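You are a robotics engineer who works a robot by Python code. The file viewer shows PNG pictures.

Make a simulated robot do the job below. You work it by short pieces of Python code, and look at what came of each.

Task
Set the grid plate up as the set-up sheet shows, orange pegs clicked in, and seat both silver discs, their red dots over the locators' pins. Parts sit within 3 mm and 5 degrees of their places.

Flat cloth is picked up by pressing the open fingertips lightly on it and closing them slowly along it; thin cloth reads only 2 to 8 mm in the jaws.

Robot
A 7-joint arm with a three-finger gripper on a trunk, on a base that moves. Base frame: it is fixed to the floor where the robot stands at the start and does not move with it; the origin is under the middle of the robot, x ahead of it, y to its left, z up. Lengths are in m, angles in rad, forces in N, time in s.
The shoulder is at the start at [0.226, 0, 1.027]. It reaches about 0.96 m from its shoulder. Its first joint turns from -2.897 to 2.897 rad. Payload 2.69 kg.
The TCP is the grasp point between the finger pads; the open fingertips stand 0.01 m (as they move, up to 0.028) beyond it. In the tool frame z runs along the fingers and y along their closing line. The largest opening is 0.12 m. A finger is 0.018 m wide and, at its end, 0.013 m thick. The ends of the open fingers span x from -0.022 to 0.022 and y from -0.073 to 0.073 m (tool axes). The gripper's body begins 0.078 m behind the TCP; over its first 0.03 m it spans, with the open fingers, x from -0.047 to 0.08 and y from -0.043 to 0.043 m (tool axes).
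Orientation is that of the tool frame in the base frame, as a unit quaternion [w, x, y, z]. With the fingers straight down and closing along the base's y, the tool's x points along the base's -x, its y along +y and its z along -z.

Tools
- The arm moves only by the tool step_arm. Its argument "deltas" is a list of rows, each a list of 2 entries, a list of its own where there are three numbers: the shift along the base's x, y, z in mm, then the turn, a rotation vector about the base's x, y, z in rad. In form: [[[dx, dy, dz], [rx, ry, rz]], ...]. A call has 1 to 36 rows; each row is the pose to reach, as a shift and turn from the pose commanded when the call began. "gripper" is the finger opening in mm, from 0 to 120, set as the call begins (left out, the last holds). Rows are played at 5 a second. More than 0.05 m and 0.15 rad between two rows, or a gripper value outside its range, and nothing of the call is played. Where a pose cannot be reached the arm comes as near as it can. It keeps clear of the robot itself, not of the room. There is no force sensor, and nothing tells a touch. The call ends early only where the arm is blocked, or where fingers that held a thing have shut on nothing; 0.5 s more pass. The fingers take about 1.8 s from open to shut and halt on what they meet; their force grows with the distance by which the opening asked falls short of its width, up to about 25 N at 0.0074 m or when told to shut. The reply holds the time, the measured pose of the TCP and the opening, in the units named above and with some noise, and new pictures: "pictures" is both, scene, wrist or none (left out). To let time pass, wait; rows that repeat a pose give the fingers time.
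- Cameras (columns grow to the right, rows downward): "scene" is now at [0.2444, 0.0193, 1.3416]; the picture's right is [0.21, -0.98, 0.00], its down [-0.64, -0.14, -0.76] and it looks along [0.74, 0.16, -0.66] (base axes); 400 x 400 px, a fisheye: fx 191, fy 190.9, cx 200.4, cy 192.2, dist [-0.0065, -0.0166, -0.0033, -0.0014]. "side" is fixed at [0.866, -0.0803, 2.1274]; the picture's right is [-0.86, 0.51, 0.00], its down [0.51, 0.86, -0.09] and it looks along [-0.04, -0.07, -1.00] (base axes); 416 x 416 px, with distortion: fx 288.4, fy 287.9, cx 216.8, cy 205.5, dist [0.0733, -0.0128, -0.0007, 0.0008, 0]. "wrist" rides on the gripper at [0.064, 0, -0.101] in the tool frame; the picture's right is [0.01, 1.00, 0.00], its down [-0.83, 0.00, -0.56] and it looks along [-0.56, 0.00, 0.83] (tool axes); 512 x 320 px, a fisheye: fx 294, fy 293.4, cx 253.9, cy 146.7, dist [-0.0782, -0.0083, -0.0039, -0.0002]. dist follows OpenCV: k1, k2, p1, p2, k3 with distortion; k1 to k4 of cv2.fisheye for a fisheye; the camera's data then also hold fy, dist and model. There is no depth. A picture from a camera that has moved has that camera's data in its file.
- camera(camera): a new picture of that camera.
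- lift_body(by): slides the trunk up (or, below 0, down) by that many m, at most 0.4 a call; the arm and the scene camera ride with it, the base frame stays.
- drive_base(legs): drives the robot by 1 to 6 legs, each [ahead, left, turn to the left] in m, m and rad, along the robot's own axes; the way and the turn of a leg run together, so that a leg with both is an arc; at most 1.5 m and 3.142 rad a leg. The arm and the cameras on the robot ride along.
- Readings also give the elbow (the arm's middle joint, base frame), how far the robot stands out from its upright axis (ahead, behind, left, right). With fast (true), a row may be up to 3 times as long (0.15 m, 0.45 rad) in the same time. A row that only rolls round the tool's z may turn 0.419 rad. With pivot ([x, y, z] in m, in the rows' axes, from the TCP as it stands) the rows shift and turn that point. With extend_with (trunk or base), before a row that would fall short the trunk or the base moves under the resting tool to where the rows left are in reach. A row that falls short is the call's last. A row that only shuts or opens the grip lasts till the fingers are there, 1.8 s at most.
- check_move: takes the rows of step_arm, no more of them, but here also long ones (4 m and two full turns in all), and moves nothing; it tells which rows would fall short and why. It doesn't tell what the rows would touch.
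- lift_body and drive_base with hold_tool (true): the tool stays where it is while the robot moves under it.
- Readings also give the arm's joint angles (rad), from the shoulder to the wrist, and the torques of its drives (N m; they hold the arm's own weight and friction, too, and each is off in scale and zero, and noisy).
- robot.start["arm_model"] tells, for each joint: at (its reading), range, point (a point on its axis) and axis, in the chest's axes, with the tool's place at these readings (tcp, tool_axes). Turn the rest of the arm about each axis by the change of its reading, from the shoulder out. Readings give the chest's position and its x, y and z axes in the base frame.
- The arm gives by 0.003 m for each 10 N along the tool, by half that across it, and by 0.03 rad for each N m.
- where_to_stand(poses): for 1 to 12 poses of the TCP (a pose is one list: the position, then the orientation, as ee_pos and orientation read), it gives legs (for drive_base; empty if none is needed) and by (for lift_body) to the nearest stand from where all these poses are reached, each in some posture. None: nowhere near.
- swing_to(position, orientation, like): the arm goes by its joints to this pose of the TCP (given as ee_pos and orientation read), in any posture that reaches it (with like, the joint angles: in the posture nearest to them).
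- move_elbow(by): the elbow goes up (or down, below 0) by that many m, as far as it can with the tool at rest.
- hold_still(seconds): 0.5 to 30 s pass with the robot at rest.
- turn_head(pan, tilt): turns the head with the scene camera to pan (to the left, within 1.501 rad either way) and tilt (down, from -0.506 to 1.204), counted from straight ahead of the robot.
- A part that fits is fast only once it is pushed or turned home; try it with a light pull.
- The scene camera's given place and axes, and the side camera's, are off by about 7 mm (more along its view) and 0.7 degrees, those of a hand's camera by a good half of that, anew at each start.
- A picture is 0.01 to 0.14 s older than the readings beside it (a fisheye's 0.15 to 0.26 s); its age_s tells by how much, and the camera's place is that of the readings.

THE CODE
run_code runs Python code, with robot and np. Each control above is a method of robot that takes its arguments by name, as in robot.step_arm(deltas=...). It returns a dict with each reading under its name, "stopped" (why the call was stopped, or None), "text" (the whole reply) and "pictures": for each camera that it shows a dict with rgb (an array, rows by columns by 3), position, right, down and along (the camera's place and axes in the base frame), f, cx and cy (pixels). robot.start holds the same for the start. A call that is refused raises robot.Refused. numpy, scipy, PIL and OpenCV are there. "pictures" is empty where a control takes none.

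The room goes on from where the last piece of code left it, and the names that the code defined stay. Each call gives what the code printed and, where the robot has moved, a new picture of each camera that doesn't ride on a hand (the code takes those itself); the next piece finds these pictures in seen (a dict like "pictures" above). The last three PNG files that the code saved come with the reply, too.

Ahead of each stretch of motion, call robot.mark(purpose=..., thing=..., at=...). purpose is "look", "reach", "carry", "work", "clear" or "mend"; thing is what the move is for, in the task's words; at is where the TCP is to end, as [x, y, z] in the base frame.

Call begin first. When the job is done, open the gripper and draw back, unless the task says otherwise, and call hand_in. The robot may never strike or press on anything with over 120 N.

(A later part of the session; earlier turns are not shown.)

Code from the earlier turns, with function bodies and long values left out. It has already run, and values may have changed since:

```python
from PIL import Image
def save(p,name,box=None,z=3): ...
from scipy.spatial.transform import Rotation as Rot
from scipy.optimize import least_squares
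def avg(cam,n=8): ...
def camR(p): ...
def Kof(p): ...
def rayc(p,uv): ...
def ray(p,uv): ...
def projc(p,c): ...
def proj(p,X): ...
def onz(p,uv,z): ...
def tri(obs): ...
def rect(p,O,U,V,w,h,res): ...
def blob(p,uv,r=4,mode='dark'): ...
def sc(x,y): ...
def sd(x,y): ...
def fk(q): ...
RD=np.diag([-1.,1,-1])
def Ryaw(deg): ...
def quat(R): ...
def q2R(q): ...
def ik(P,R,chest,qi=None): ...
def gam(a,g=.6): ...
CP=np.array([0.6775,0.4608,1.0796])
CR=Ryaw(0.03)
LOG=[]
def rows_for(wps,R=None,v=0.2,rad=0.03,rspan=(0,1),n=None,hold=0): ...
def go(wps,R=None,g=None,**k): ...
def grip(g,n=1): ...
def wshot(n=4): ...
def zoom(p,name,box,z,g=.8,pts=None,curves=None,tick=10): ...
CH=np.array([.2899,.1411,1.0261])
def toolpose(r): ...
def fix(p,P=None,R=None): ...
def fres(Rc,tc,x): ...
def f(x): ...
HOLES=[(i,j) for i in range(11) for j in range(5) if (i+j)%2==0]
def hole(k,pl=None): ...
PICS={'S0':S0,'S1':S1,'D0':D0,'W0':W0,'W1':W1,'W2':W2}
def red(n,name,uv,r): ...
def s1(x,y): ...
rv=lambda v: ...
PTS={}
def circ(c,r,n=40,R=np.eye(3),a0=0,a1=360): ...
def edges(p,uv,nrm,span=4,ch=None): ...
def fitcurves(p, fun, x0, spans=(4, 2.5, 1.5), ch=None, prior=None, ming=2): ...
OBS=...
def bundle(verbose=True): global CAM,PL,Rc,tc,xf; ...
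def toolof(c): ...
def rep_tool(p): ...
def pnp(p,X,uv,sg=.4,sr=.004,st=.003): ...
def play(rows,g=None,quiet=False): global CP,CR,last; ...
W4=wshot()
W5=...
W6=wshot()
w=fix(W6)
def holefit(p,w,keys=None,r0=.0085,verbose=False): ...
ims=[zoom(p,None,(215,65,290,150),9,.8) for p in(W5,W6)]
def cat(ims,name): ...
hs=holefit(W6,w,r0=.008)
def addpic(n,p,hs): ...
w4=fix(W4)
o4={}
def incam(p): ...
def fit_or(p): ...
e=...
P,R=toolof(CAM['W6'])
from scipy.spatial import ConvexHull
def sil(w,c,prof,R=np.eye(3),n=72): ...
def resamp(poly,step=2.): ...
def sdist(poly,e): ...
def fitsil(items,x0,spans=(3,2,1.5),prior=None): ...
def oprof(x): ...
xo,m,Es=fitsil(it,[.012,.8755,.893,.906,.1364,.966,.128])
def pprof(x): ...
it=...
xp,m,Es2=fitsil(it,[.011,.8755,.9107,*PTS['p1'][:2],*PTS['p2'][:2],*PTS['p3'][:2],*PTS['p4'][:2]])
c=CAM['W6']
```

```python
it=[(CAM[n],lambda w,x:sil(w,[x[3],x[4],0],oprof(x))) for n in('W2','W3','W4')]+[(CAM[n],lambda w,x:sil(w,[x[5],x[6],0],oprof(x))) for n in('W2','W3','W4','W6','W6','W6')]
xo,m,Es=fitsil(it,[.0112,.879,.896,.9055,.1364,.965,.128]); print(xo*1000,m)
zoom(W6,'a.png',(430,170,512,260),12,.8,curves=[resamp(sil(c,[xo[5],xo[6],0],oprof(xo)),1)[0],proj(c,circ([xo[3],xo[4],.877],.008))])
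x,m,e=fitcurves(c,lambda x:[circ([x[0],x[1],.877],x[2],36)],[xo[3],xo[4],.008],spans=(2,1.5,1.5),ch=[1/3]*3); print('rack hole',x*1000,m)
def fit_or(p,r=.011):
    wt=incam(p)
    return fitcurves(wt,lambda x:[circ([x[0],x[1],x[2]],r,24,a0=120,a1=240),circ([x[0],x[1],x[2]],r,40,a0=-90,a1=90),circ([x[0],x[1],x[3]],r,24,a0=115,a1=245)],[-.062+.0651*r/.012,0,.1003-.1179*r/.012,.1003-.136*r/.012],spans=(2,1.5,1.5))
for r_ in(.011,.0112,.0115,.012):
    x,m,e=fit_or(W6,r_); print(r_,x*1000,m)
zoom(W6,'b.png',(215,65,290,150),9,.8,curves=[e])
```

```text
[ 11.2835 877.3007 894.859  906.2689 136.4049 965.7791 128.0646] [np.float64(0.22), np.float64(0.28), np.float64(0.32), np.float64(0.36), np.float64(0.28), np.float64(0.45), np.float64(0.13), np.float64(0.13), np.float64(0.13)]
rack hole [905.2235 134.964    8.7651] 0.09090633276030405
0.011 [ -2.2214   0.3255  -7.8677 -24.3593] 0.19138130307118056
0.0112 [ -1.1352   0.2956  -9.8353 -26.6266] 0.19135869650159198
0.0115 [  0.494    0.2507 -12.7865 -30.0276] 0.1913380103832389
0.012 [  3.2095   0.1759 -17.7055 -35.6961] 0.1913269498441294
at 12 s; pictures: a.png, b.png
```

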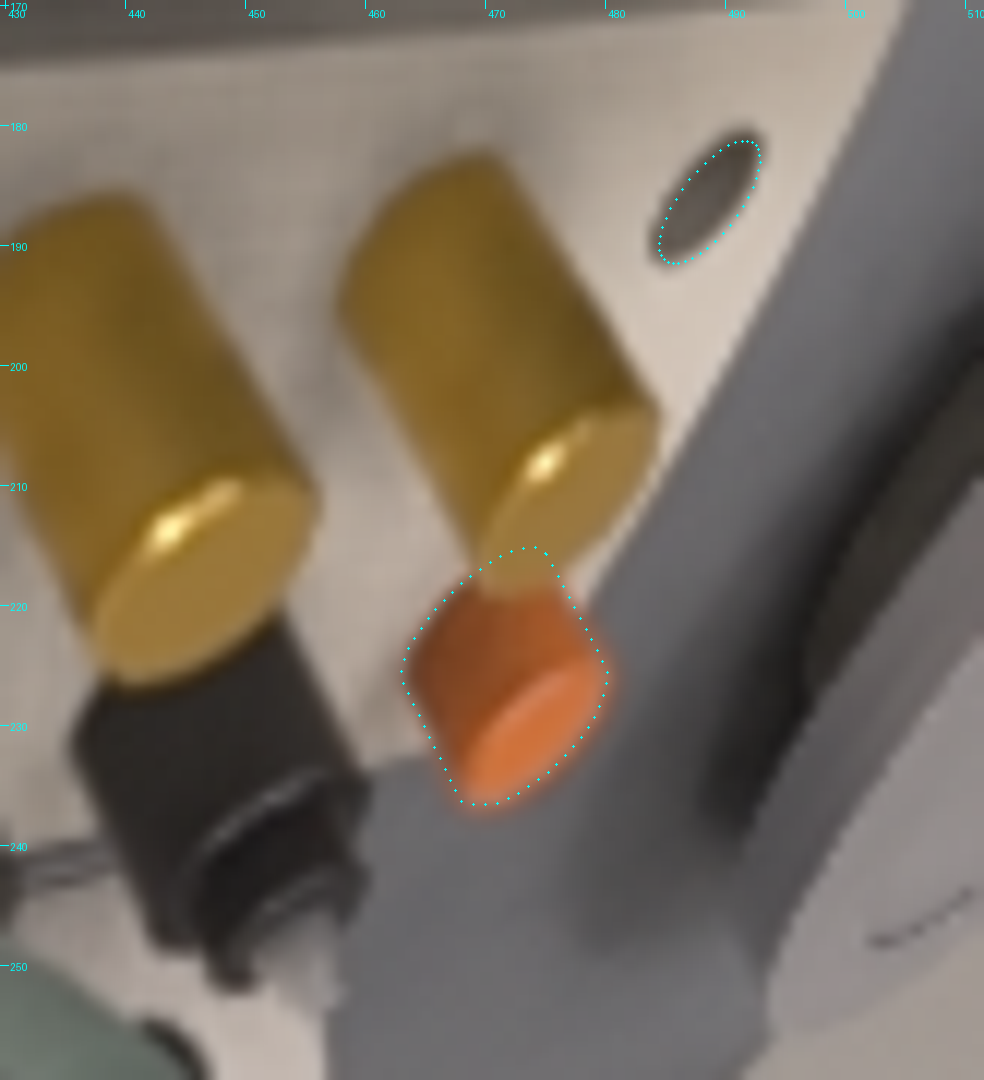

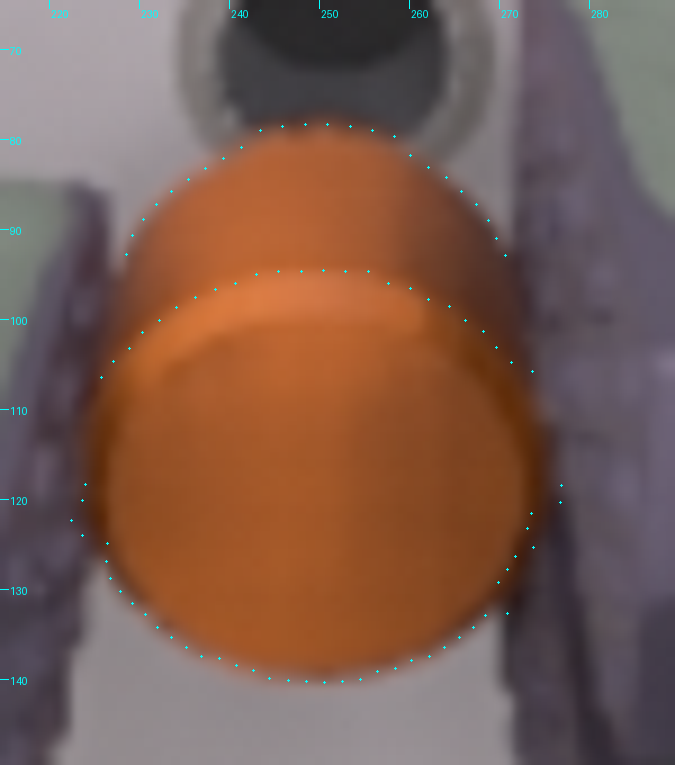

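```python
FILLED=set()
def jac(q):
    p0,R0,_=fk(q); J=np.zeros((3,7))
    for i in range(7):
        d=q.copy(); d[i]+=1e-5; J[:,i]=(fk(d)[0]-p0)/1e-5
    return J
def force(r,r0):
    J=jac(np.array(r['joint angles'])); dt=np.array(r['joint torques'])-r0['joint torques']; wg=1/np.array([.4,.7,.4,.4,.1,.1,.1])
    return -np.linalg.lstsq(J.T*wg[:,None],dt*wg,rcond=None)[0].round(1)
def locate(p):
    w=fix(p); hs=holefit(p,w,[k for k in HOLES if k not in FILLED],r0=.008)
    q=dict(p); q['CP'],q['CR']=toolpose(p['r'])
    if len(hs)<2: print('few holes'); p['hs']=hs; p['T']=(q['CP'],q['CR']); return p['T']
    P,R,e,rms=pnp(q,[hole(k) for k in hs],list(hs.values()),.2,.0015,.0015)
    print('  located by',len(hs),'holes: P',P,'P-cmd',((P-p['CP'])*1000).round(1),'vs fk',(e*1000).round(1),'rms',round(rms,2)); p['hs']=hs; p['T']=(P,R)
    return P,R
H=hole((5,3)); off=np.array([-.0004,.00025,.0303])  # peg's seat point in the tool frame
T=H-CR@off
go([[T[0]-.0002,T[1]-.0002,0.929]],v=.06); rfree=last
W7=wshot(3); P,R=locate(W7); err=P+R@(off+[0,0,.012])-H; print('err',err*1000)
go([[CP[0]-err[0]*.7,CP[1]-err[1]*.7,CP[2]-.004],[CP[0]-err[0]*.7,CP[1]-err[1]*.7,0.910]],v=.03,rad=.002); print('F',force(last,rfree))
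W8=wshot(3); P,R=locate(W8); print('seat err',(P+R@off-H)*1000, fit_or(W8,.0115)[0]*1000)
cat([zoom(p,None,(190,40,310,160),6,.8) for p in(W7,W8)],'a.png')
```

```text
t 12.7 cmd [ 0.7532 -0.1272  0.929 ] ee [0.7 1.  1. ] fk [1.1 1.9 0.1] [-1.  1.  1.] open 0.0219 tq [2.54, 12.67, -8.85, -4.58, -0.09, -0.14, -0.52] ch [ 0.   0.1 -0.3]
  located by 14 holes: P [ 0.7535 -0.1265  0.929 ] P-cmd [ 0.3  0.8 -0. ] vs fk [ 1.   0.  -3.4 -0.8 -1.1 -0.1] rms 0.04
err [0.0721 0.539  9.645 ]
t 14.1 cmd [ 0.7531 -0.1276  0.91  ] ee [-0.1  1.1  3.2] fk [0.8 0.1 1.5] [ 3. -3.  1.] open 0.0219 tq [3.86, 11.3, -6.23, -2.65, -0.7, 0.75, -0.54] ch [-0.9  0.1  2.8]
F [2.5 3.4 8.8]
  located by 12 holes: P [ 0.7535 -0.1272  0.9117] P-cmd [0.4 0.4 1.7] vs fk [-2.4  0.4 -2.8 -0.4  0.3  0.2] rms 0.06
seat err [ 0.2048 -0.196   4.3808] [  0.1883   0.3364 -12.2518 -29.2537]
at 14 s; pictures: scene, side, a.png
```

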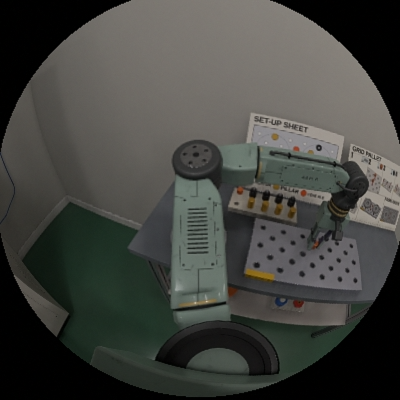

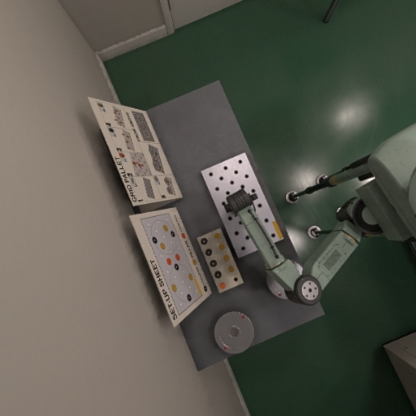

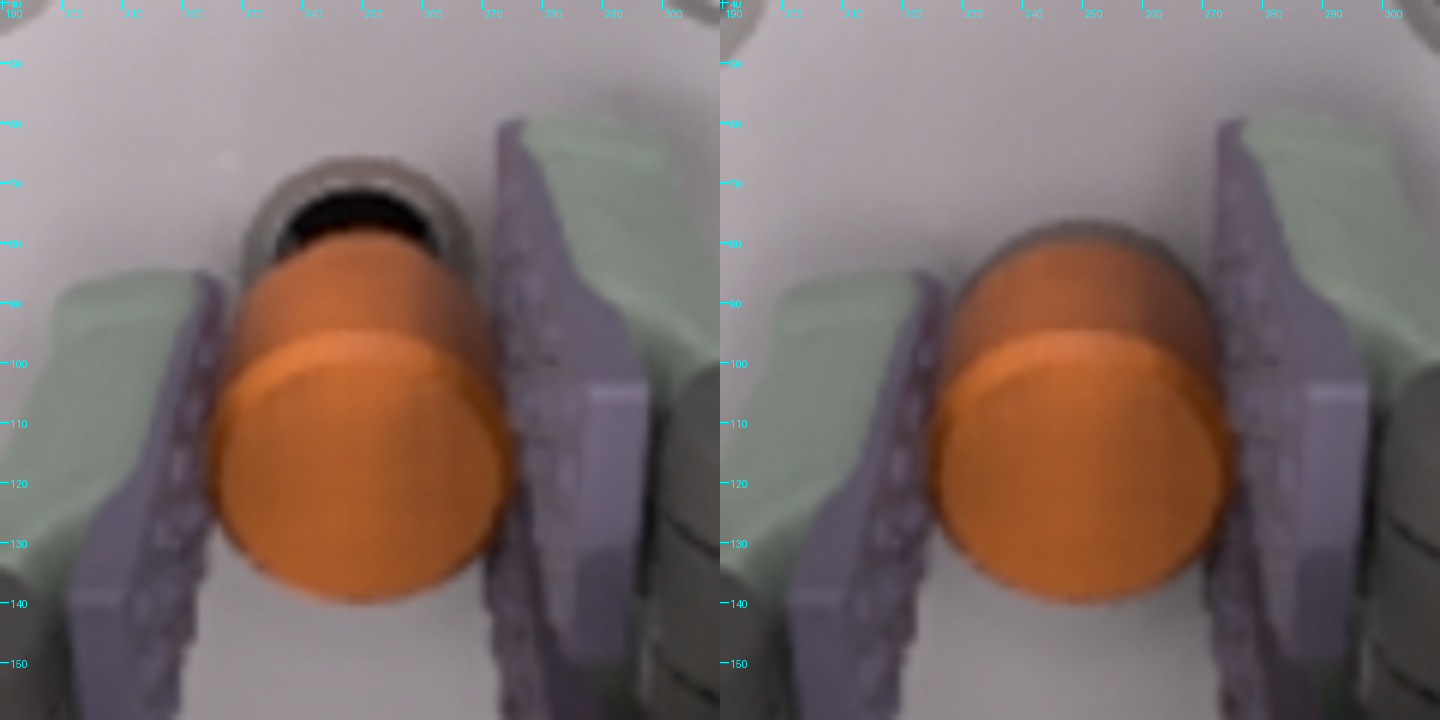

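```python
robot.mark(purpose='work',thing='orange peg',at=[CP[0],CP[1],0.907])
go([[CP[0],CP[1],0.902]],n=3); print('F',force(last,rfree))
W9=wshot(3); P,R=locate(W9); print('seat err',(P+R@off-H)*1000, fit_or(W9,.0115)[0]*1000)
cat([zoom(p,None,(190,40,310,160),6,.8) for p in(W8,W9)],'a.png')
```

```text
t 14.9 cmd [ 0.7531 -0.1276  0.902 ] ee [-0.3 -0.1  6.2] fk [0.6 0.4 4.8] [-1. -1. -2.] open 0.0219 tq [2.78, 9.14, -3.63, -2.27, -0.32, 0.4, -0.42] ch [-1.2  0.   2.9]
F [ 0.9  2.  15.5]
numpy/_core/fromnumeric.py:3860: RuntimeWarning: Mean of empty slice.
  return _methods._mean(a, axis=axis, dtype=dtype,
numpy/_core/_methods.py:144: RuntimeWarning: invalid value encountered in scalar divide
  ret = ret.dtype.type(ret / rcount)
  located by 13 holes: P [ 0.7535 -0.1272  0.9083] P-cmd [0.4 0.4 6.3] vs fk [ 1.4 -0.9 -0.2 -0.2  0.1  1.5] rms 0.06
seat err [ 0.205  -0.1314  1.0122] [  0.1691   0.3261 -12.2453 -30.6382]
at 15 s; pictures: scene, side, a.png
```

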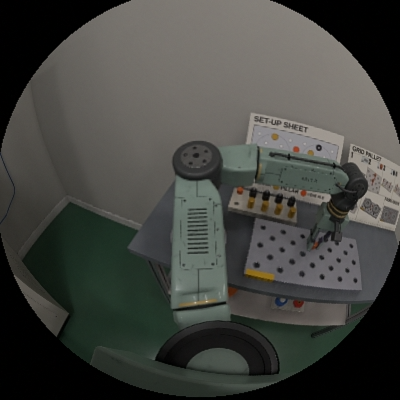

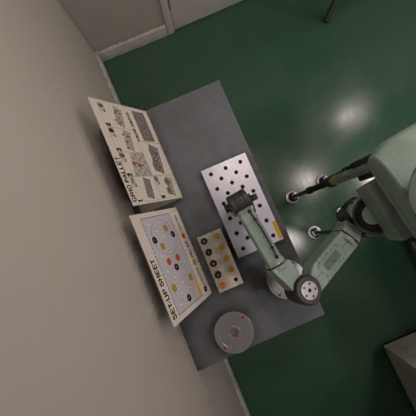

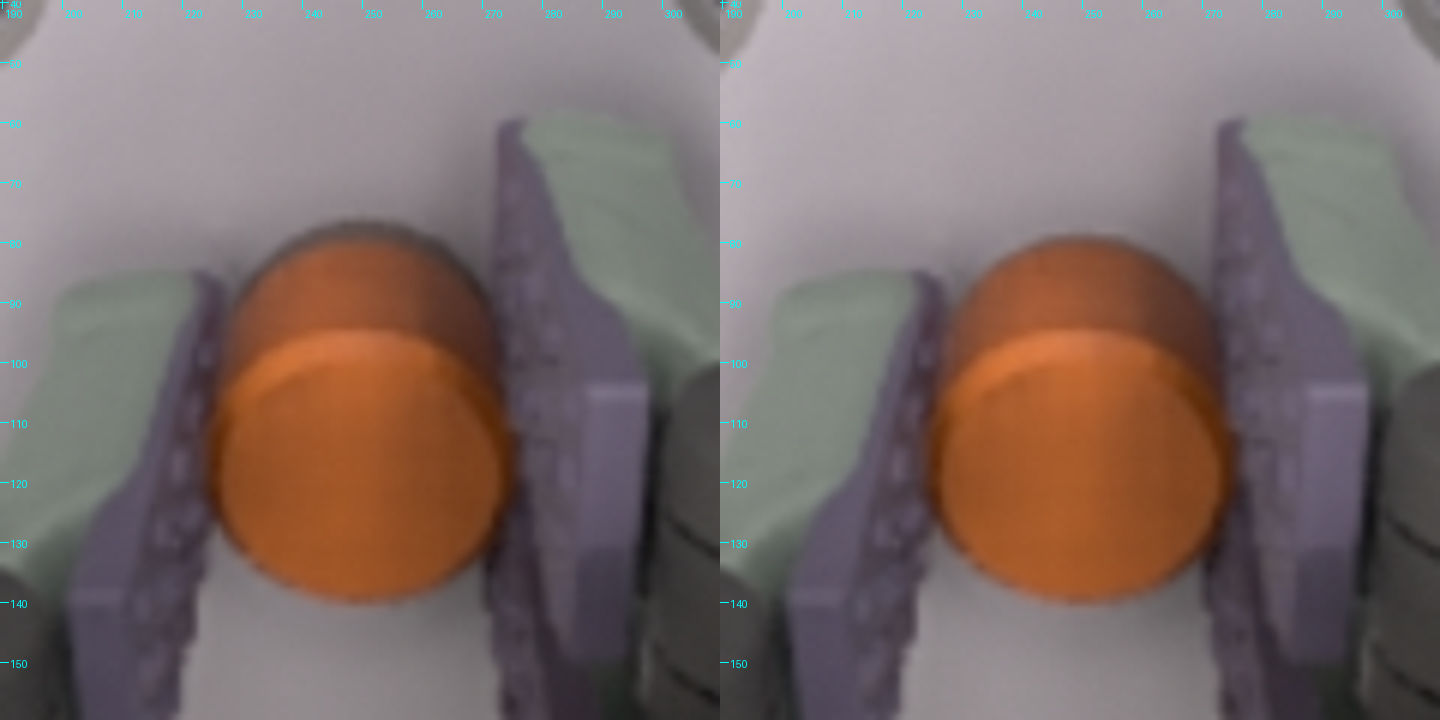

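```python
import warnings; warnings.filterwarnings('ignore')
go([[CP[0],CP[1],0.9108]],n=3); print('F',force(last,rfree))
W10=wshot(3); P,R=locate(W10); print('seat err',(P+R@off-H)*1000, fit_or(W10,.0115)[0]*1000)
cat([zoom(p,None,(190,40,310,160),6,.8) for p in(W9,W10)],'a.png')
```

```text
t 15.7 cmd [ 0.7531 -0.1276  0.9108] ee [-0.3 -0.2 -2.5] fk [ 0.3  0.7 -2.9] [-0. -1. -1.] open 0.0219 tq [3.12, 13.58, -10.69, -3.49, -1.11, -0.11, -0.53] ch [ 1.9 -1.2  0.9]
F [ 4.2 -0.2 -4.7]
  located by 13 holes: P [ 0.7535 -0.1272  0.9068] P-cmd [ 0.4  0.4 -4. ] vs fk [-0.2 -0.4 -0.8  0.1 -0.3 -1.1] rms 0.05
seat err [ 0.1981 -0.1432 -0.5146] [  0.2591   0.2963 -12.4048 -29.3205]
at 16 s; pictures: scene, side, a.png
```

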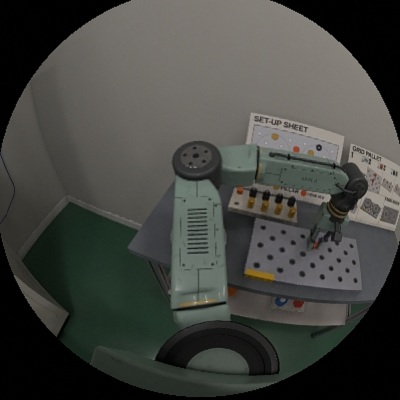

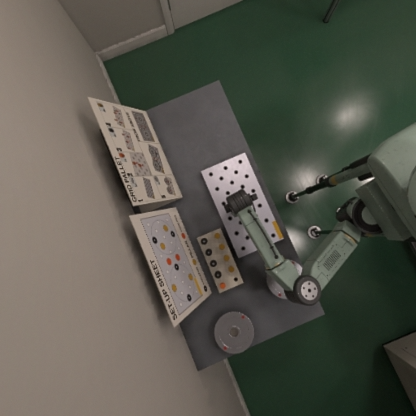

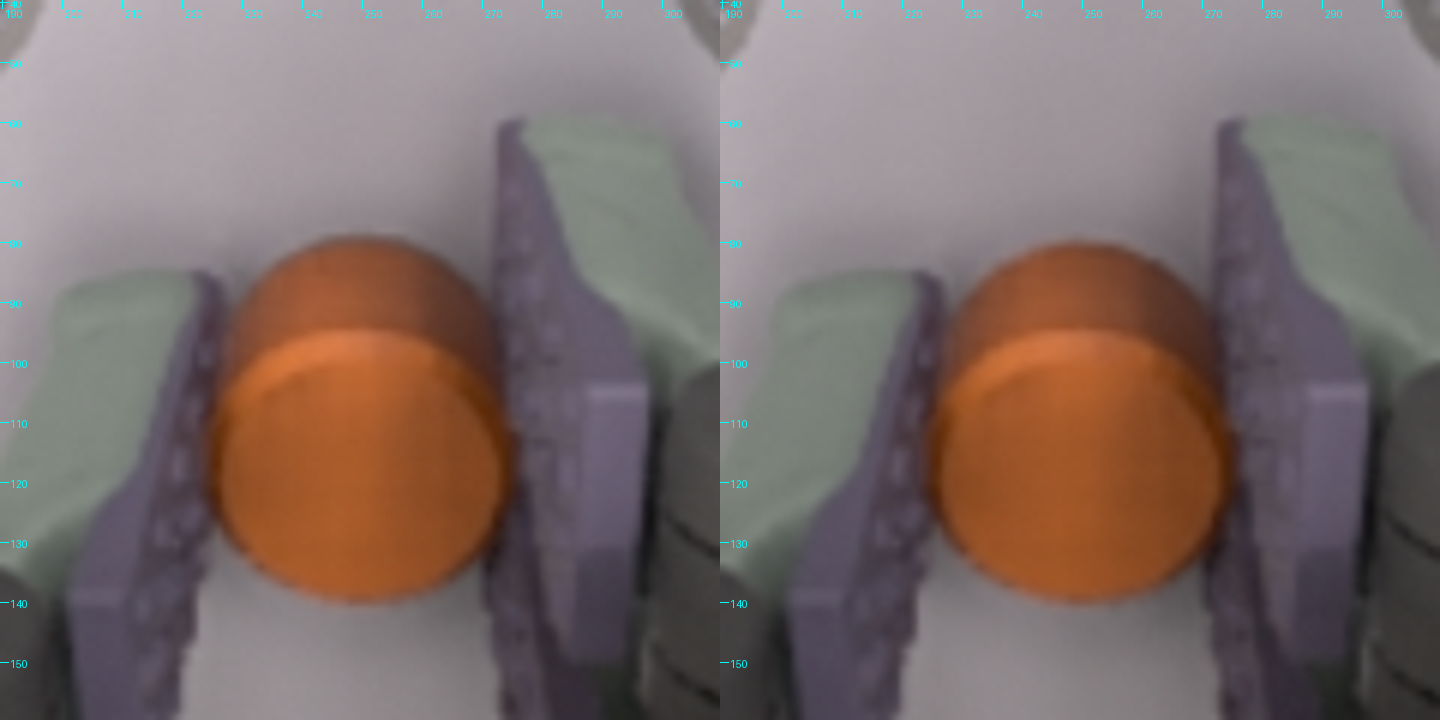

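```python
print('sheet top L',tri([(CAM['S0'],sc(446,100)),(CAM['D0'],sd(417,1029))]),'top R',tri([(CAM['S0'],sc(872,175)),(CAM['D0'],sd(236,583))]),'bottom L',tri([(CAM['W2'],(263.3,171)),(CAM['D0'],sd(566,890))]))
FILLED.add((5,3))
for n,p in(('W7',W7),('W10',W10)): addpic(n,p,p['hs'])
robot.mark(purpose='clear',thing='orange peg',at=[CP[0],CP[1],0.96])
grip(35)
O2=np.array([.9658,.1281])
robot.mark(purpose='reach',thing='orange peg',at=[*O2,0.908])
go([[CP[0],CP[1],0.975],[*O2,0.975],[*O2,0.935]],v=.2,rad=.035)
W11=wshot(3); w=fix(W11)
x,m,Es=fitsil([(w,lambda w,x:sil(w,[x[0],x[1],0],oprof(xo)))],O2); print(x,m,toolpose(last)[0])
zoom(W11,'a.png',(0,0,512,320),3,.8,curves=Es+[proj(w,circ([.9063,.1364,.877],.0088))],tick=20)
```

```text
sheet top L (array([1.1514, 0.1204, 1.1318]), [np.float64(0.0009559242657026364), np.float64(0.0009559242657030935)]) top R (array([ 1.0996, -0.278 ,  1.1344]), [np.float64(0.00031658704745776505), np.float64(0.00031658704745801973)]) bottom L (array([1.024 , 0.134 , 0.8611]), [np.float64(0.0010984187632199025), np.float64(0.0010984187632199483)])
t 16.5 cmd [ 0.7531 -0.1276  0.9108] ee [ 0.1  0.2 -0.7] fk [-0.   0.9 -1.7] [ 1. -2.  1.] open 0.0351 tq [2.38, 12.23, -9.04, -4.56, -0.17, -0.18, -0.43] ch [ 1.5 -1.   1.3]
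t 20.3 cmd [0.9658 0.1281 0.935 ] ee [-0.2  0.1  0.2] fk [-1.2 -0.  -1.5] [ 1. -0.  0.] open 0.0351 tq [1.82, 16.47, -9.2, -2.53, -0.08, -0.1, -0.54] ch [ 1.5 -1.1  0.4]
[0.9648 0.1288] [np.float64(0.21)] [0.9646 0.1281 0.9335]
at 20 s; pictures: scene, side, a.png
```

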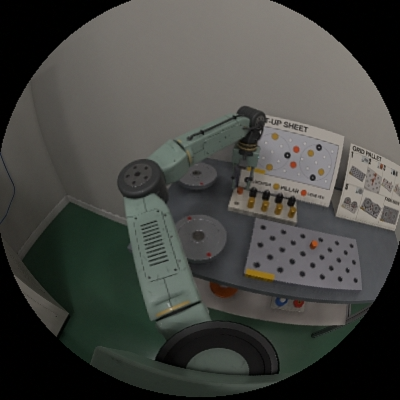

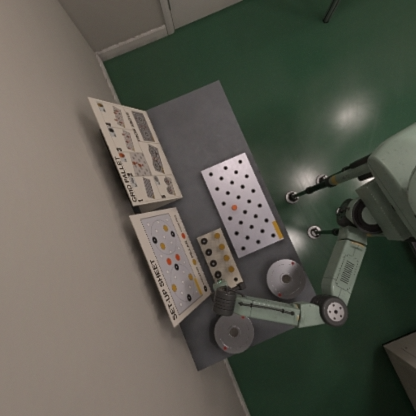

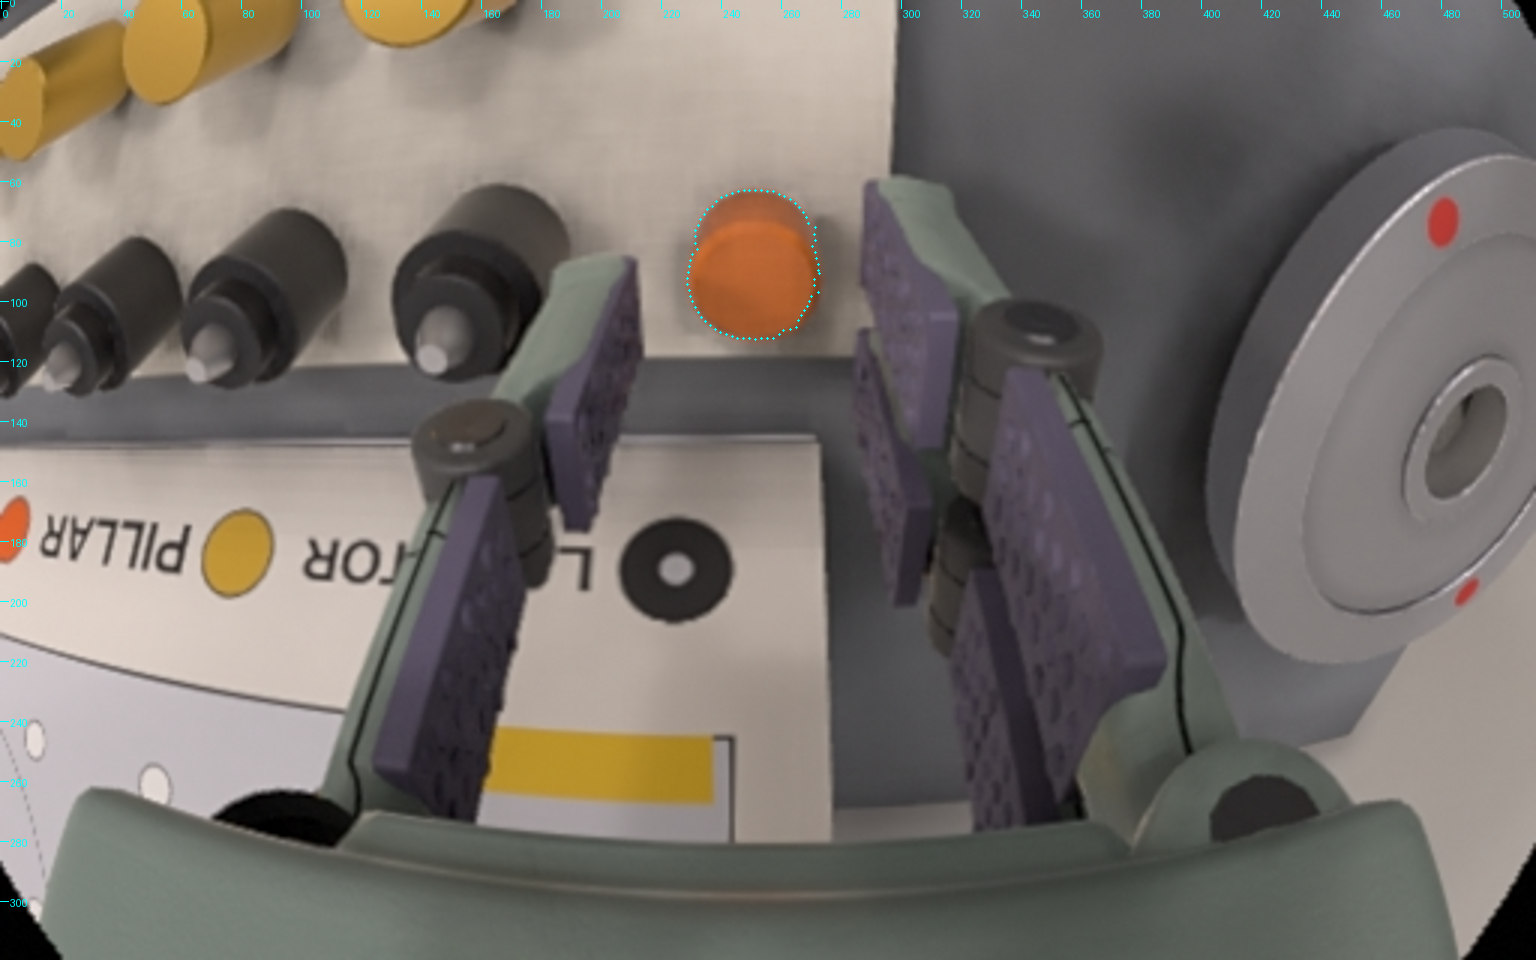

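```python
for cp,cr,r in LOG:
    A=np.array(r['chest axes']).T; p,R,_=fk(np.array(r['joint angles']))
    print(r['time_s'],(Rot.from_matrix(A).as_rotvec()*1000).round(1),((A@p+r['chest position']-cp)*1000).round(1),((p+CH-cp)*1000).round(1),((r['ee_pos']-cp)*1000).round(1),r['robot x, y, heading'])
go([[.9659,.1285,0.9088]],v=.06)
grip(0)
W12=wshot(3); print(fit_or(W12,.0115)[:2])
assert .019<last['opening']<.024
H=hole((5,1)); T=H-CR@off
robot.mark(purpose='carry',thing='orange peg',at=T.tolist())
go([[CP[0],CP[1],0.992],[T[0],T[1],0.992],[T[0],T[1],0.931]],v=.2,rad=.035); rfree=last
W13=wshot(3); P,R=locate(W13); x,m,e=fit_or(W13,.0115); print(x*1000,m)
off2=np.array([-x[0],x[1],-x[3]]); err=P+R@(off2+[0,0,.012])-H; print('err',err*1000)
zoom(W13,'a.png',(0,0,512,320),3,.8,curves=[e],pts=list(W13['hs'].values()),tick=20)
```

```text
4.9 [0.  0.  0.1] [-0.1  0.4 -0.2] [-0.1  0.2 -0.2] [0.8 1.4 1.2] [0.1618, 0.1396, -0.001]
6.3 [0. 0. 0.] [ 0.3 -0.2 -2.8] [ 0.3 -0.2 -3. ] [ 0.2  0.1 -1.3] [0.1618, 0.1395, -0.001]
7.2 [0.  0.  0.1] [ 0.9  0.1 -0.7] [ 0.8 -0.1 -0.9] [ 0.2 -0.2  0.8] [0.1619, 0.1396, -0.001]
8.2 [0. 0. 0.] [ 0.3 -0.4 -1. ] [ 0.2 -0.5 -1.2] [ 0.1 -0.1  0.6] [0.1618, 0.1395, -0.001]
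11.7 [0. 0. 0.] [ 0.5  0.7 -1.2] [ 0.4  0.7 -0.9] [1.3 0.8 0.2] [0.1618, 0.1395, -0.001]
12.7 [0. 0. 0.] [ 1.1  2.  -0.2] [1.1 1.9 0.1] [0.7 1.  1. ] [0.1619, 0.1396, -0.001]
14.1 [-0.5 -0.4  0.3] [0.  0.3 4.6] [0.8 0.1 1.5] [-0.1  1.1  3.2] [0.1619, 0.1396, -0.001]
14.9 [-0.5 -0.9 -0. ] [-0.5  0.3  8.3] [0.6 0.4 4.8] [-0.3 -0.1  6.2] [0.1619, 0.1395, -0.001]
15.7 [ 0.1  0.4 -0. ] [ 2.1 -0.5 -2.2] [ 0.3  0.7 -2.9] [-0.3 -0.2 -2.5] [0.1619, 0.1395, -0.001]
16.5 [0. 0. 0.] [ 1.5 -0.1 -0.4] [-0.   0.9 -1.7] [ 0.1  0.2 -0.7] [0.1618, 0.1395, -0.001]
20.3 [0. 0. 0.] [ 0.3 -1.1 -1.1] [-1.2 -0.  -1.5] [-0.2  0.1  0.2] [0.1619, 0.1395, -0.001]
t 21.4 cmd [0.9659 0.1285 0.9088] ee [ 1.   0.  -0.3] fk [-0.1 -0.7 -1.6] [ 1. -1.  0.] open 0.0351 tq [1.93, 17.21, -9.13, -2.19, -0.1, -0.12, -0.52] ch [ 1.5 -1.1  1.3]
t 22.1 cmd [0.9659 0.1285 0.9088] ee [ 1.   0.1 -0.4] fk [-0.1 -0.7 -1.6] [ 1. -1.  0.] open 0.0224 tq [2.42, 16.93, -9.04, -2.41, -0.05, -0.09, -0.51] ch [ 1.6 -1.1  1.3]
(array([ 0.0002,  0.0002, -0.0129, -0.0299]), np.float64(0.19006625445354325))
t 26.0 cmd [ 0.6839 -0.1178  0.931 ] ee [-0.1 -1.3  1.8] fk [-0.2 -0.7 -1.5] [ 0. -0.  0.] open 0.0224 tq [2.51, 10.85, -8.29, -4.61, 0.02, 0.03, -0.53] ch [ 0.4 -1.2  2.1]
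  located by 20 holes: P [ 0.6836 -0.1189  0.93  ] P-cmd [-0.3 -1.  -1. ] vs fk [ 0.7 -1.2 -0.9 -0.1 -0.4  0.6] rms 0.07
[  0.1442   0.252  -12.6659 -30.2734] 0.2510856247574895
err [-0.5158 -0.9373 10.7611]
at 26 s; pictures: scene, side, a.png
```

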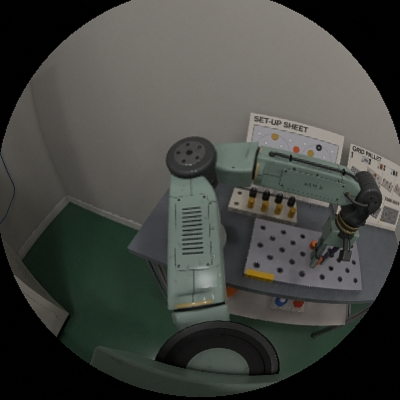

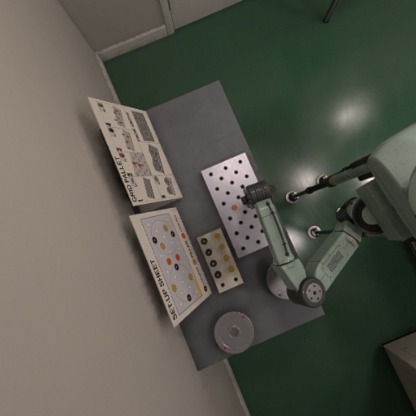

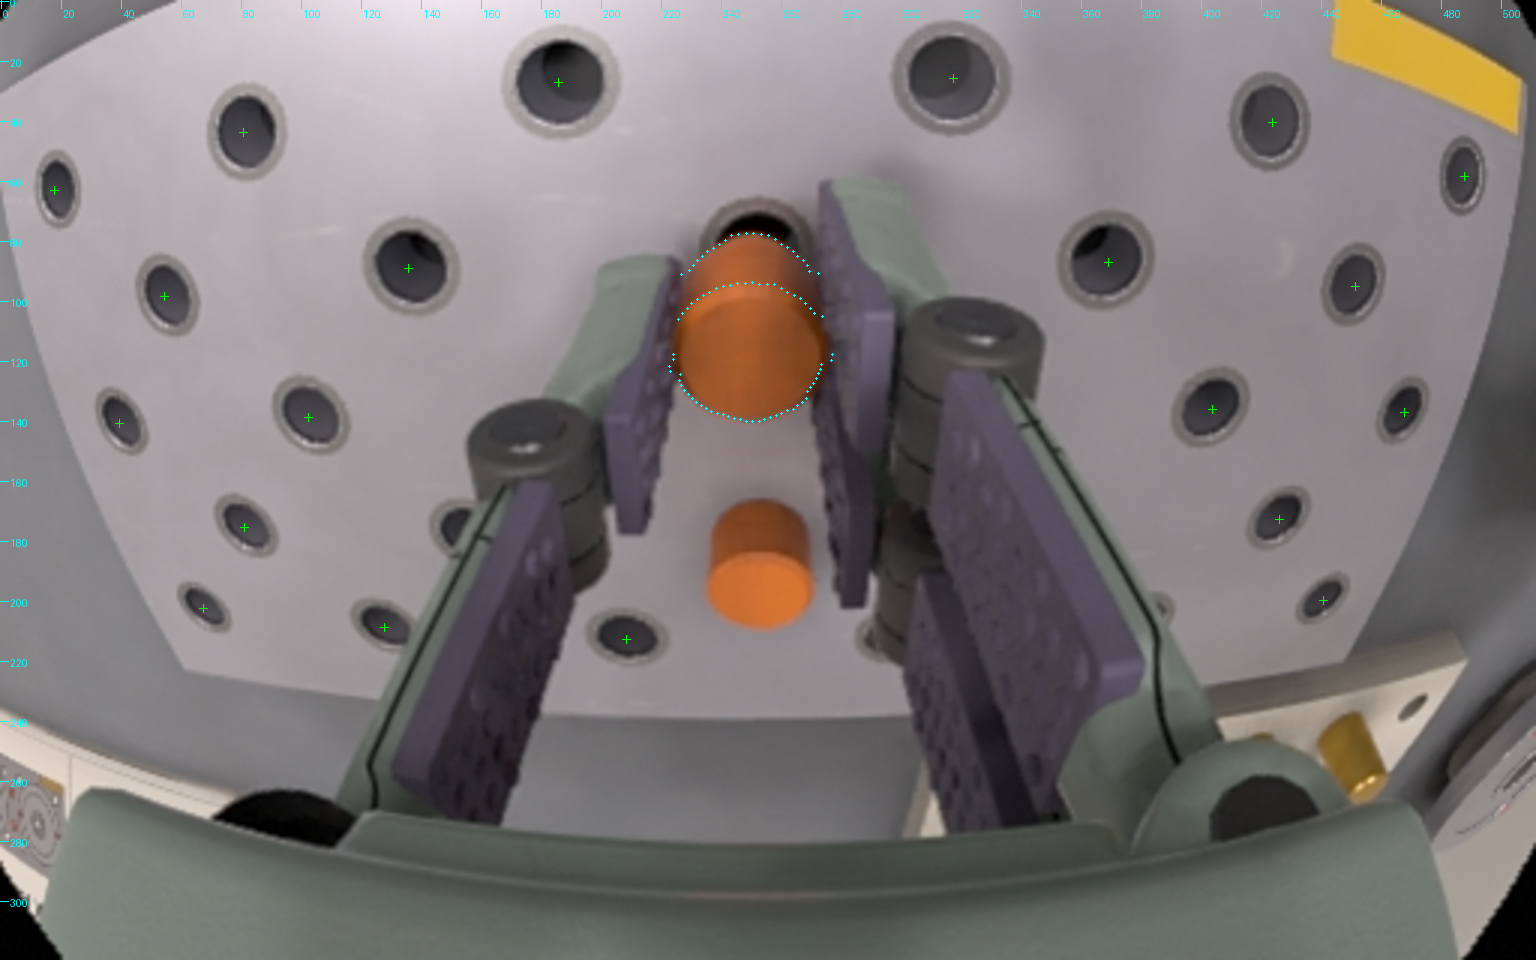

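```python
def toolpose(r):
    p,R,_=fk(np.array(r['joint angles'])); A=Rot.from_matrix(np.array(r['chest axes']).T).as_matrix(); return A@p+r['chest position'],A@R
xy=CP[:2]-err[:2]*.6
robot.mark(purpose='work',thing='orange peg',at=[*xy,0.907])
go([[*xy,CP[2]-.005],[*xy,0.9013]],v=.03,rad=.002); print('F',force(last,rfree))
W14=wshot(3); P,R=locate(W14); se=(P+R@off2-H)*1000; print('seat err',se, fit_or(W14,.0115)[0]*1000)
if se[2]<2:
    go([[*xy,0.9105]],n=3); print('F',force(last,rfree))
    W15=wshot(3); P,R=locate(W15); print('seat err',(P+R@off2-H)*1000, fit_or(W15,.0115)[0]*1000)
    cat([zoom(p,None,(190,40,310,240),5,.8) for p in(W14,W15)],'a.png')
```

```text
t 27.6 cmd [ 0.6843 -0.1173  0.9013] ee [ 1.  -0.3  6.3] fk [0.1 1.1 6.9] [-1. -4. -2.] open 0.0224 tq [3.08, 8.77, -2.83, -2.35, 0.02, 0.29, -0.58] ch [-0.6  1.9  0. ]
F [ 0.3  1.1 16.6]
  located by 18 holes: P [ 0.6844 -0.1179  0.9065] P-cmd [ 0.2 -0.6  5.2] vs fk [ 0.1 -1.2  0.6  0.  -1.8 -1.7] rms 0.11
seat err [ 0.397 -0.076 -0.773] [  0.0335   0.2294 -12.5778 -29.5422]
t 28.5 cmd [ 0.6843 -0.1173  0.9105] ee [ 1.  -0.3 -2.8] fk [ 1.  -0.9 -1.7] [-1. -6. -0.] open 0.0224 tq [2.38, 12.14, -10.4, -3.7, -1.27, -0.68, -0.53] ch [ 1.  -0.7 -0.3]
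F [ 4.8 -4.1 -8.3]
  located by 18 holes: P [ 0.6844 -0.118   0.9065] P-cmd [ 0.2 -0.7 -4. ] vs fk [ 1.6  0.6 -0.5 -0.8  0.2 -2.2] rms 0.08
seat err [ 0.3785 -0.0667 -0.7453] [  0.1411   0.2364 -12.7294 -29.7946]
at 29 s; pictures: scene, side, a.png
```

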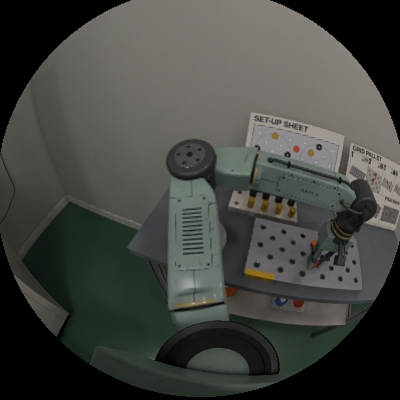

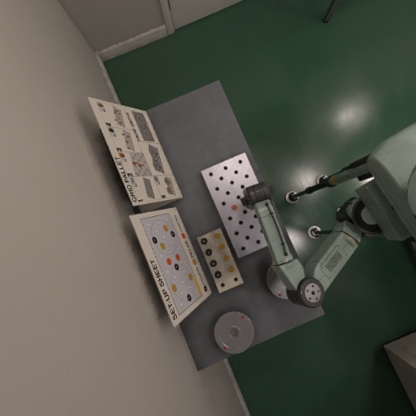

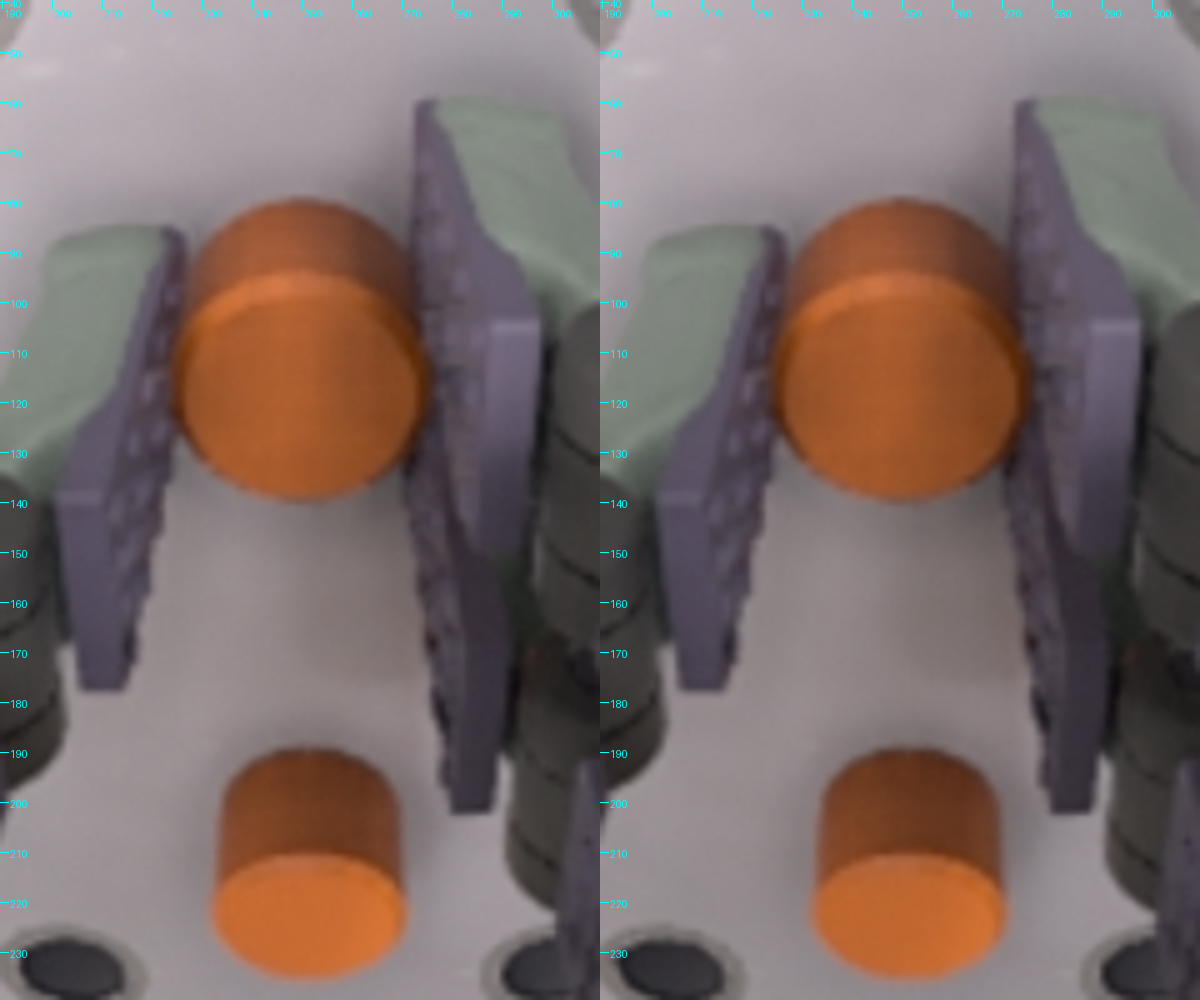

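```python
FILLED.add((5,1))
addpic('W13',W13,W13['hs'])
# re-measure the orange tops with the silhouette model
OBS[:]=[o for o in OBS if not(o[1] in('o1','o2') and o[0] in('W2','W3','W4','W0'))]
w11=fix(W11)
def osil(w,xy):
    x,m,Es=fitsil([(w,lambda w,x:sil(w,[x[0],x[1],0],oprof([.0114,.877,.8948])))],xy); return proj(w,[*x,.886])[0]
for n in('W2','W3','W4'):
    for k,xy_ in(('o1',xo[3:5]),('o2',xo[5:7])): OBS.append((n,k,osil(CAM[n],xy_),.35))
OBS.append(('W6','o2',osil(CAM['W6'],xo[5:7]),.4))
addpic('W11',W11,{'o2':osil(w11,xo[5:7]),'d2n':blob(W11,(480.5,74),11,'red'),'d2f':blob(W11,(488.5,197),7,'red')})
OBS[:]=[o for o in OBS if not(o[0]=='W3' and o[1]==(2,4))]
for k,uv in(('l2',(65.5,123.3)),('l3',(17.3,126.5))): OBS.append(('W11',k,np.array(uv),.6))
OBS.append(('W6','rk1',np.array([505.5,168.5]),.6))
bundle()
def lprof(x): return [(x[0],.877),(x[0],x[1])]
c=CAM['W11']
L1=np.array([.9588,.0783])
x,m,e=fitcurves(c,lambda x:[circ([x[0],x[1],.877],x[2],30,a0=100,a1=215),circ([x[0],x[1],x[3]],x[2],50,a0=100,a1=330),circ([x[0],x[1],x[5]],x[4],50,a0=100,a1=400)],[*L1,.014,.903,.009,.912],spans=(3,2,1.5)); print(x*1000,m)
zoom(W11,'a.png',(50,50,200,140),10,.55,curves=[e],pts=proj(c,[[x[0],x[1],z] for z in(.92,.922,.924)]))
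```

```text
S0 32 rms 0.1 max d2f 0.31 [-0.1  0.2  0.1  0.1  0.1 -0. ]
S1 34 rms 0.21 max rk2 1.2 [ 0.1 -0.1 -0.1  0.  -0.1  0.1]
D0 44 rms 0.13 max rk3 0.49 [-0.  -0.  -0.   0.   0.  -0.1]
W0 12 rms 0.26 max p1 0.61 [-0.5 -0.2 -0.1 -0.   0.  -0.1]
W1 5 rms 0.09 max (0, 2) 0.16 [-2.2 -0.  -0.5 -0.1 -0.4  0.3]
W2 15 rms 0.17 max (4, 4) 0.54 [ 1.   0.9  0.8 -0.2  1.5  0.2]
W3 8 rms 0.24 max rk1 0.54 [-0.1 -0.   1.2  0.6  0.2  0. ]
W6 16 rms 0.1 max o2 0.31 [ 0.5 -0.4  0.6  0.2 -0.2  0.3]
W4 4 rms 0.27 max rk3 0.46 [ 0.1 -0.5 -0.5  0.2 -0.7  0.5]
W7 14 rms 0.04 max (8, 2) 0.09 [ 0.9  0.4 -2.5 -0.5 -1.   0.4]
W10 13 rms 0.05 max (8, 4) 0.14 [-0.2 -0.2  0.1  0.4 -0.1 -0.6]
W13 20 rms 0.07 max (10, 4) 0.19 [ 0.8 -0.7  0.  -0.2  0.9 -1. ]
W11 5 rms 0.17 max l3 0.39 [-0.6  0.2 -0.4 -0.4  0.2 -0.2]
handeye [ -1.2586 -10.935    3.0618  -2.2502   2.2549   0.9463] [0.9069 1.2506 1.2374 1.0659 0.1759 1.8858]
plate [ 0.6727  0.0605  0.8776 -0.1305  0.035 ] -7.474404507613701 35.00648823905389 [1.0851 0.4286 1.9448 1.3002 0.0554]
d1f [0.7834 0.2758 0.9043] [1.3 0.7 2.1]
d1n [0.6693 0.1947 0.9043] [1.2 0.6 2.1]
d2f [1.0818 0.3388 0.9039] [1.3 0.7 2. ]
d2n [0.9578 0.2738 0.9039] [1.2 0.6 2. ]
l2 [0.9526 0.0284 0.9199] [1.3 0.9 2.1]
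l3 [ 0.9456 -0.0205  0.9199] [1.3 1.2 2.1]
l4 [ 0.9387 -0.0703  0.9199] [1.4 1.4 2.1]
o1 [0.9062 0.1364 0.8872] [1.2 0.4 2.1]
o2 [0.9655 0.1281 0.8872] [1.2 0.4 2. ]
p1 [0.8991 0.087  0.911 ] [1.2 0.6 2.1]
p2 [0.8922 0.0379 0.911 ] [1.2 0.8 2.1]
p3 [ 0.8854 -0.0118  0.911 ] [1.2 1.1 2.1]
p4 [ 0.8785 -0.0612  0.911 ] [1.3 1.3 2.1]
rk1 [0.8848 0.1645 0.8764] [1.2 0.5 2.1]
rk2 [ 0.8505 -0.0836  0.8764] [1.4 1.4 2.1]
rk3 [0.9939 0.1498 0.8764] [1.5 0.5 2.1]
[959.0042  78.171   14.47   902.1332  10.1756 910.8413] 0.18304139788078083
at 29 s; pictures: a.png
```

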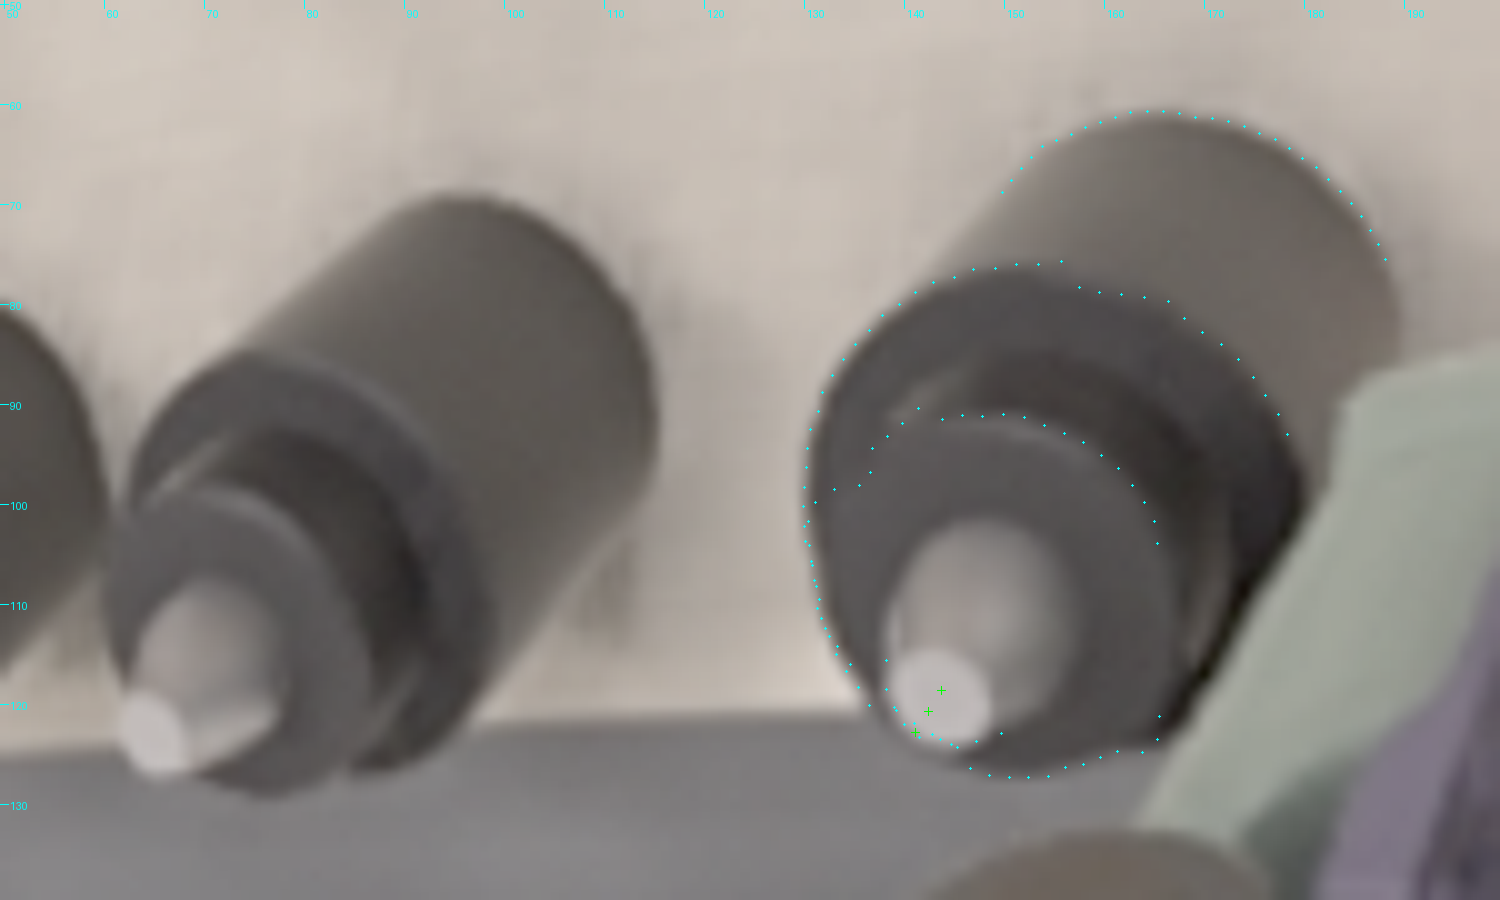

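```python
LOC=[np.array([.9592,.0782]),PTS['l2'][:2].copy(),PTS['l3'][:2].copy(),PTS['l4'][:2].copy()]
robot.mark(purpose='clear',thing='orange peg',at=[CP[0],CP[1],0.96])
grip(42)
robot.mark(purpose='reach',thing='locator',at=[*LOC[0],0.912])
go([[CP[0],CP[1],0.985],[*LOC[0],0.985],[*LOC[0],0.942]],Ryaw(-53),v=.2,rad=.035,rspan=(.12,.88))
W16=wshot(3); w=fix(W16)
ZR=.8772
def locfit(w,xy,z=None,yaw=-53):
    z=ZR if z is None else z
    return fitsil([(w,lambda w,x:sil(w,[x[0],x[1],z],[(.0144,0),(.0144,.0248),(.0102,.0338)]))],xy,spans=(5,3,1.5))
x,m,Es=locfit(w,LOC[0]); print(x,m,toolpose(last)[0])
zoom(W16,'a.png',(0,0,512,320),3,.7,curves=Es+[proj(w,circ(PTS[k],.0116)) for k in('p1','p2','p3','p4')],pts=proj(w,[[*l,.92] for l in LOC]),tick=20)
```

```text
t 29.3 cmd [ 0.6843 -0.1173  0.9105] ee [-1.5  0.8  1.5] fk [-0.3  0.2  0.8] [-1. -3.  1.] open 0.0424 tq [2.94, 11.33, -8.16, -4.64, -0.19, -0.14, -0.43] ch [ 0.6 -0.4  0.1]
t 32.7 cmd [0.9592 0.0782 0.942 ] ee [-0.9 -0.5  0.4] fk [-1.5 -1.5  0.2] [-3.  2.  0.] open 0.0424 tq [2.11, 16.59, -8.91, -2.94, 0.03, 0.03, -0.41] ch [-0.5 -0.6  0.8]
[0.958  0.0779] [np.float64(0.19)] [0.9577 0.0767 0.9422]
at 33 s; pictures: scene, side, a.png
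```

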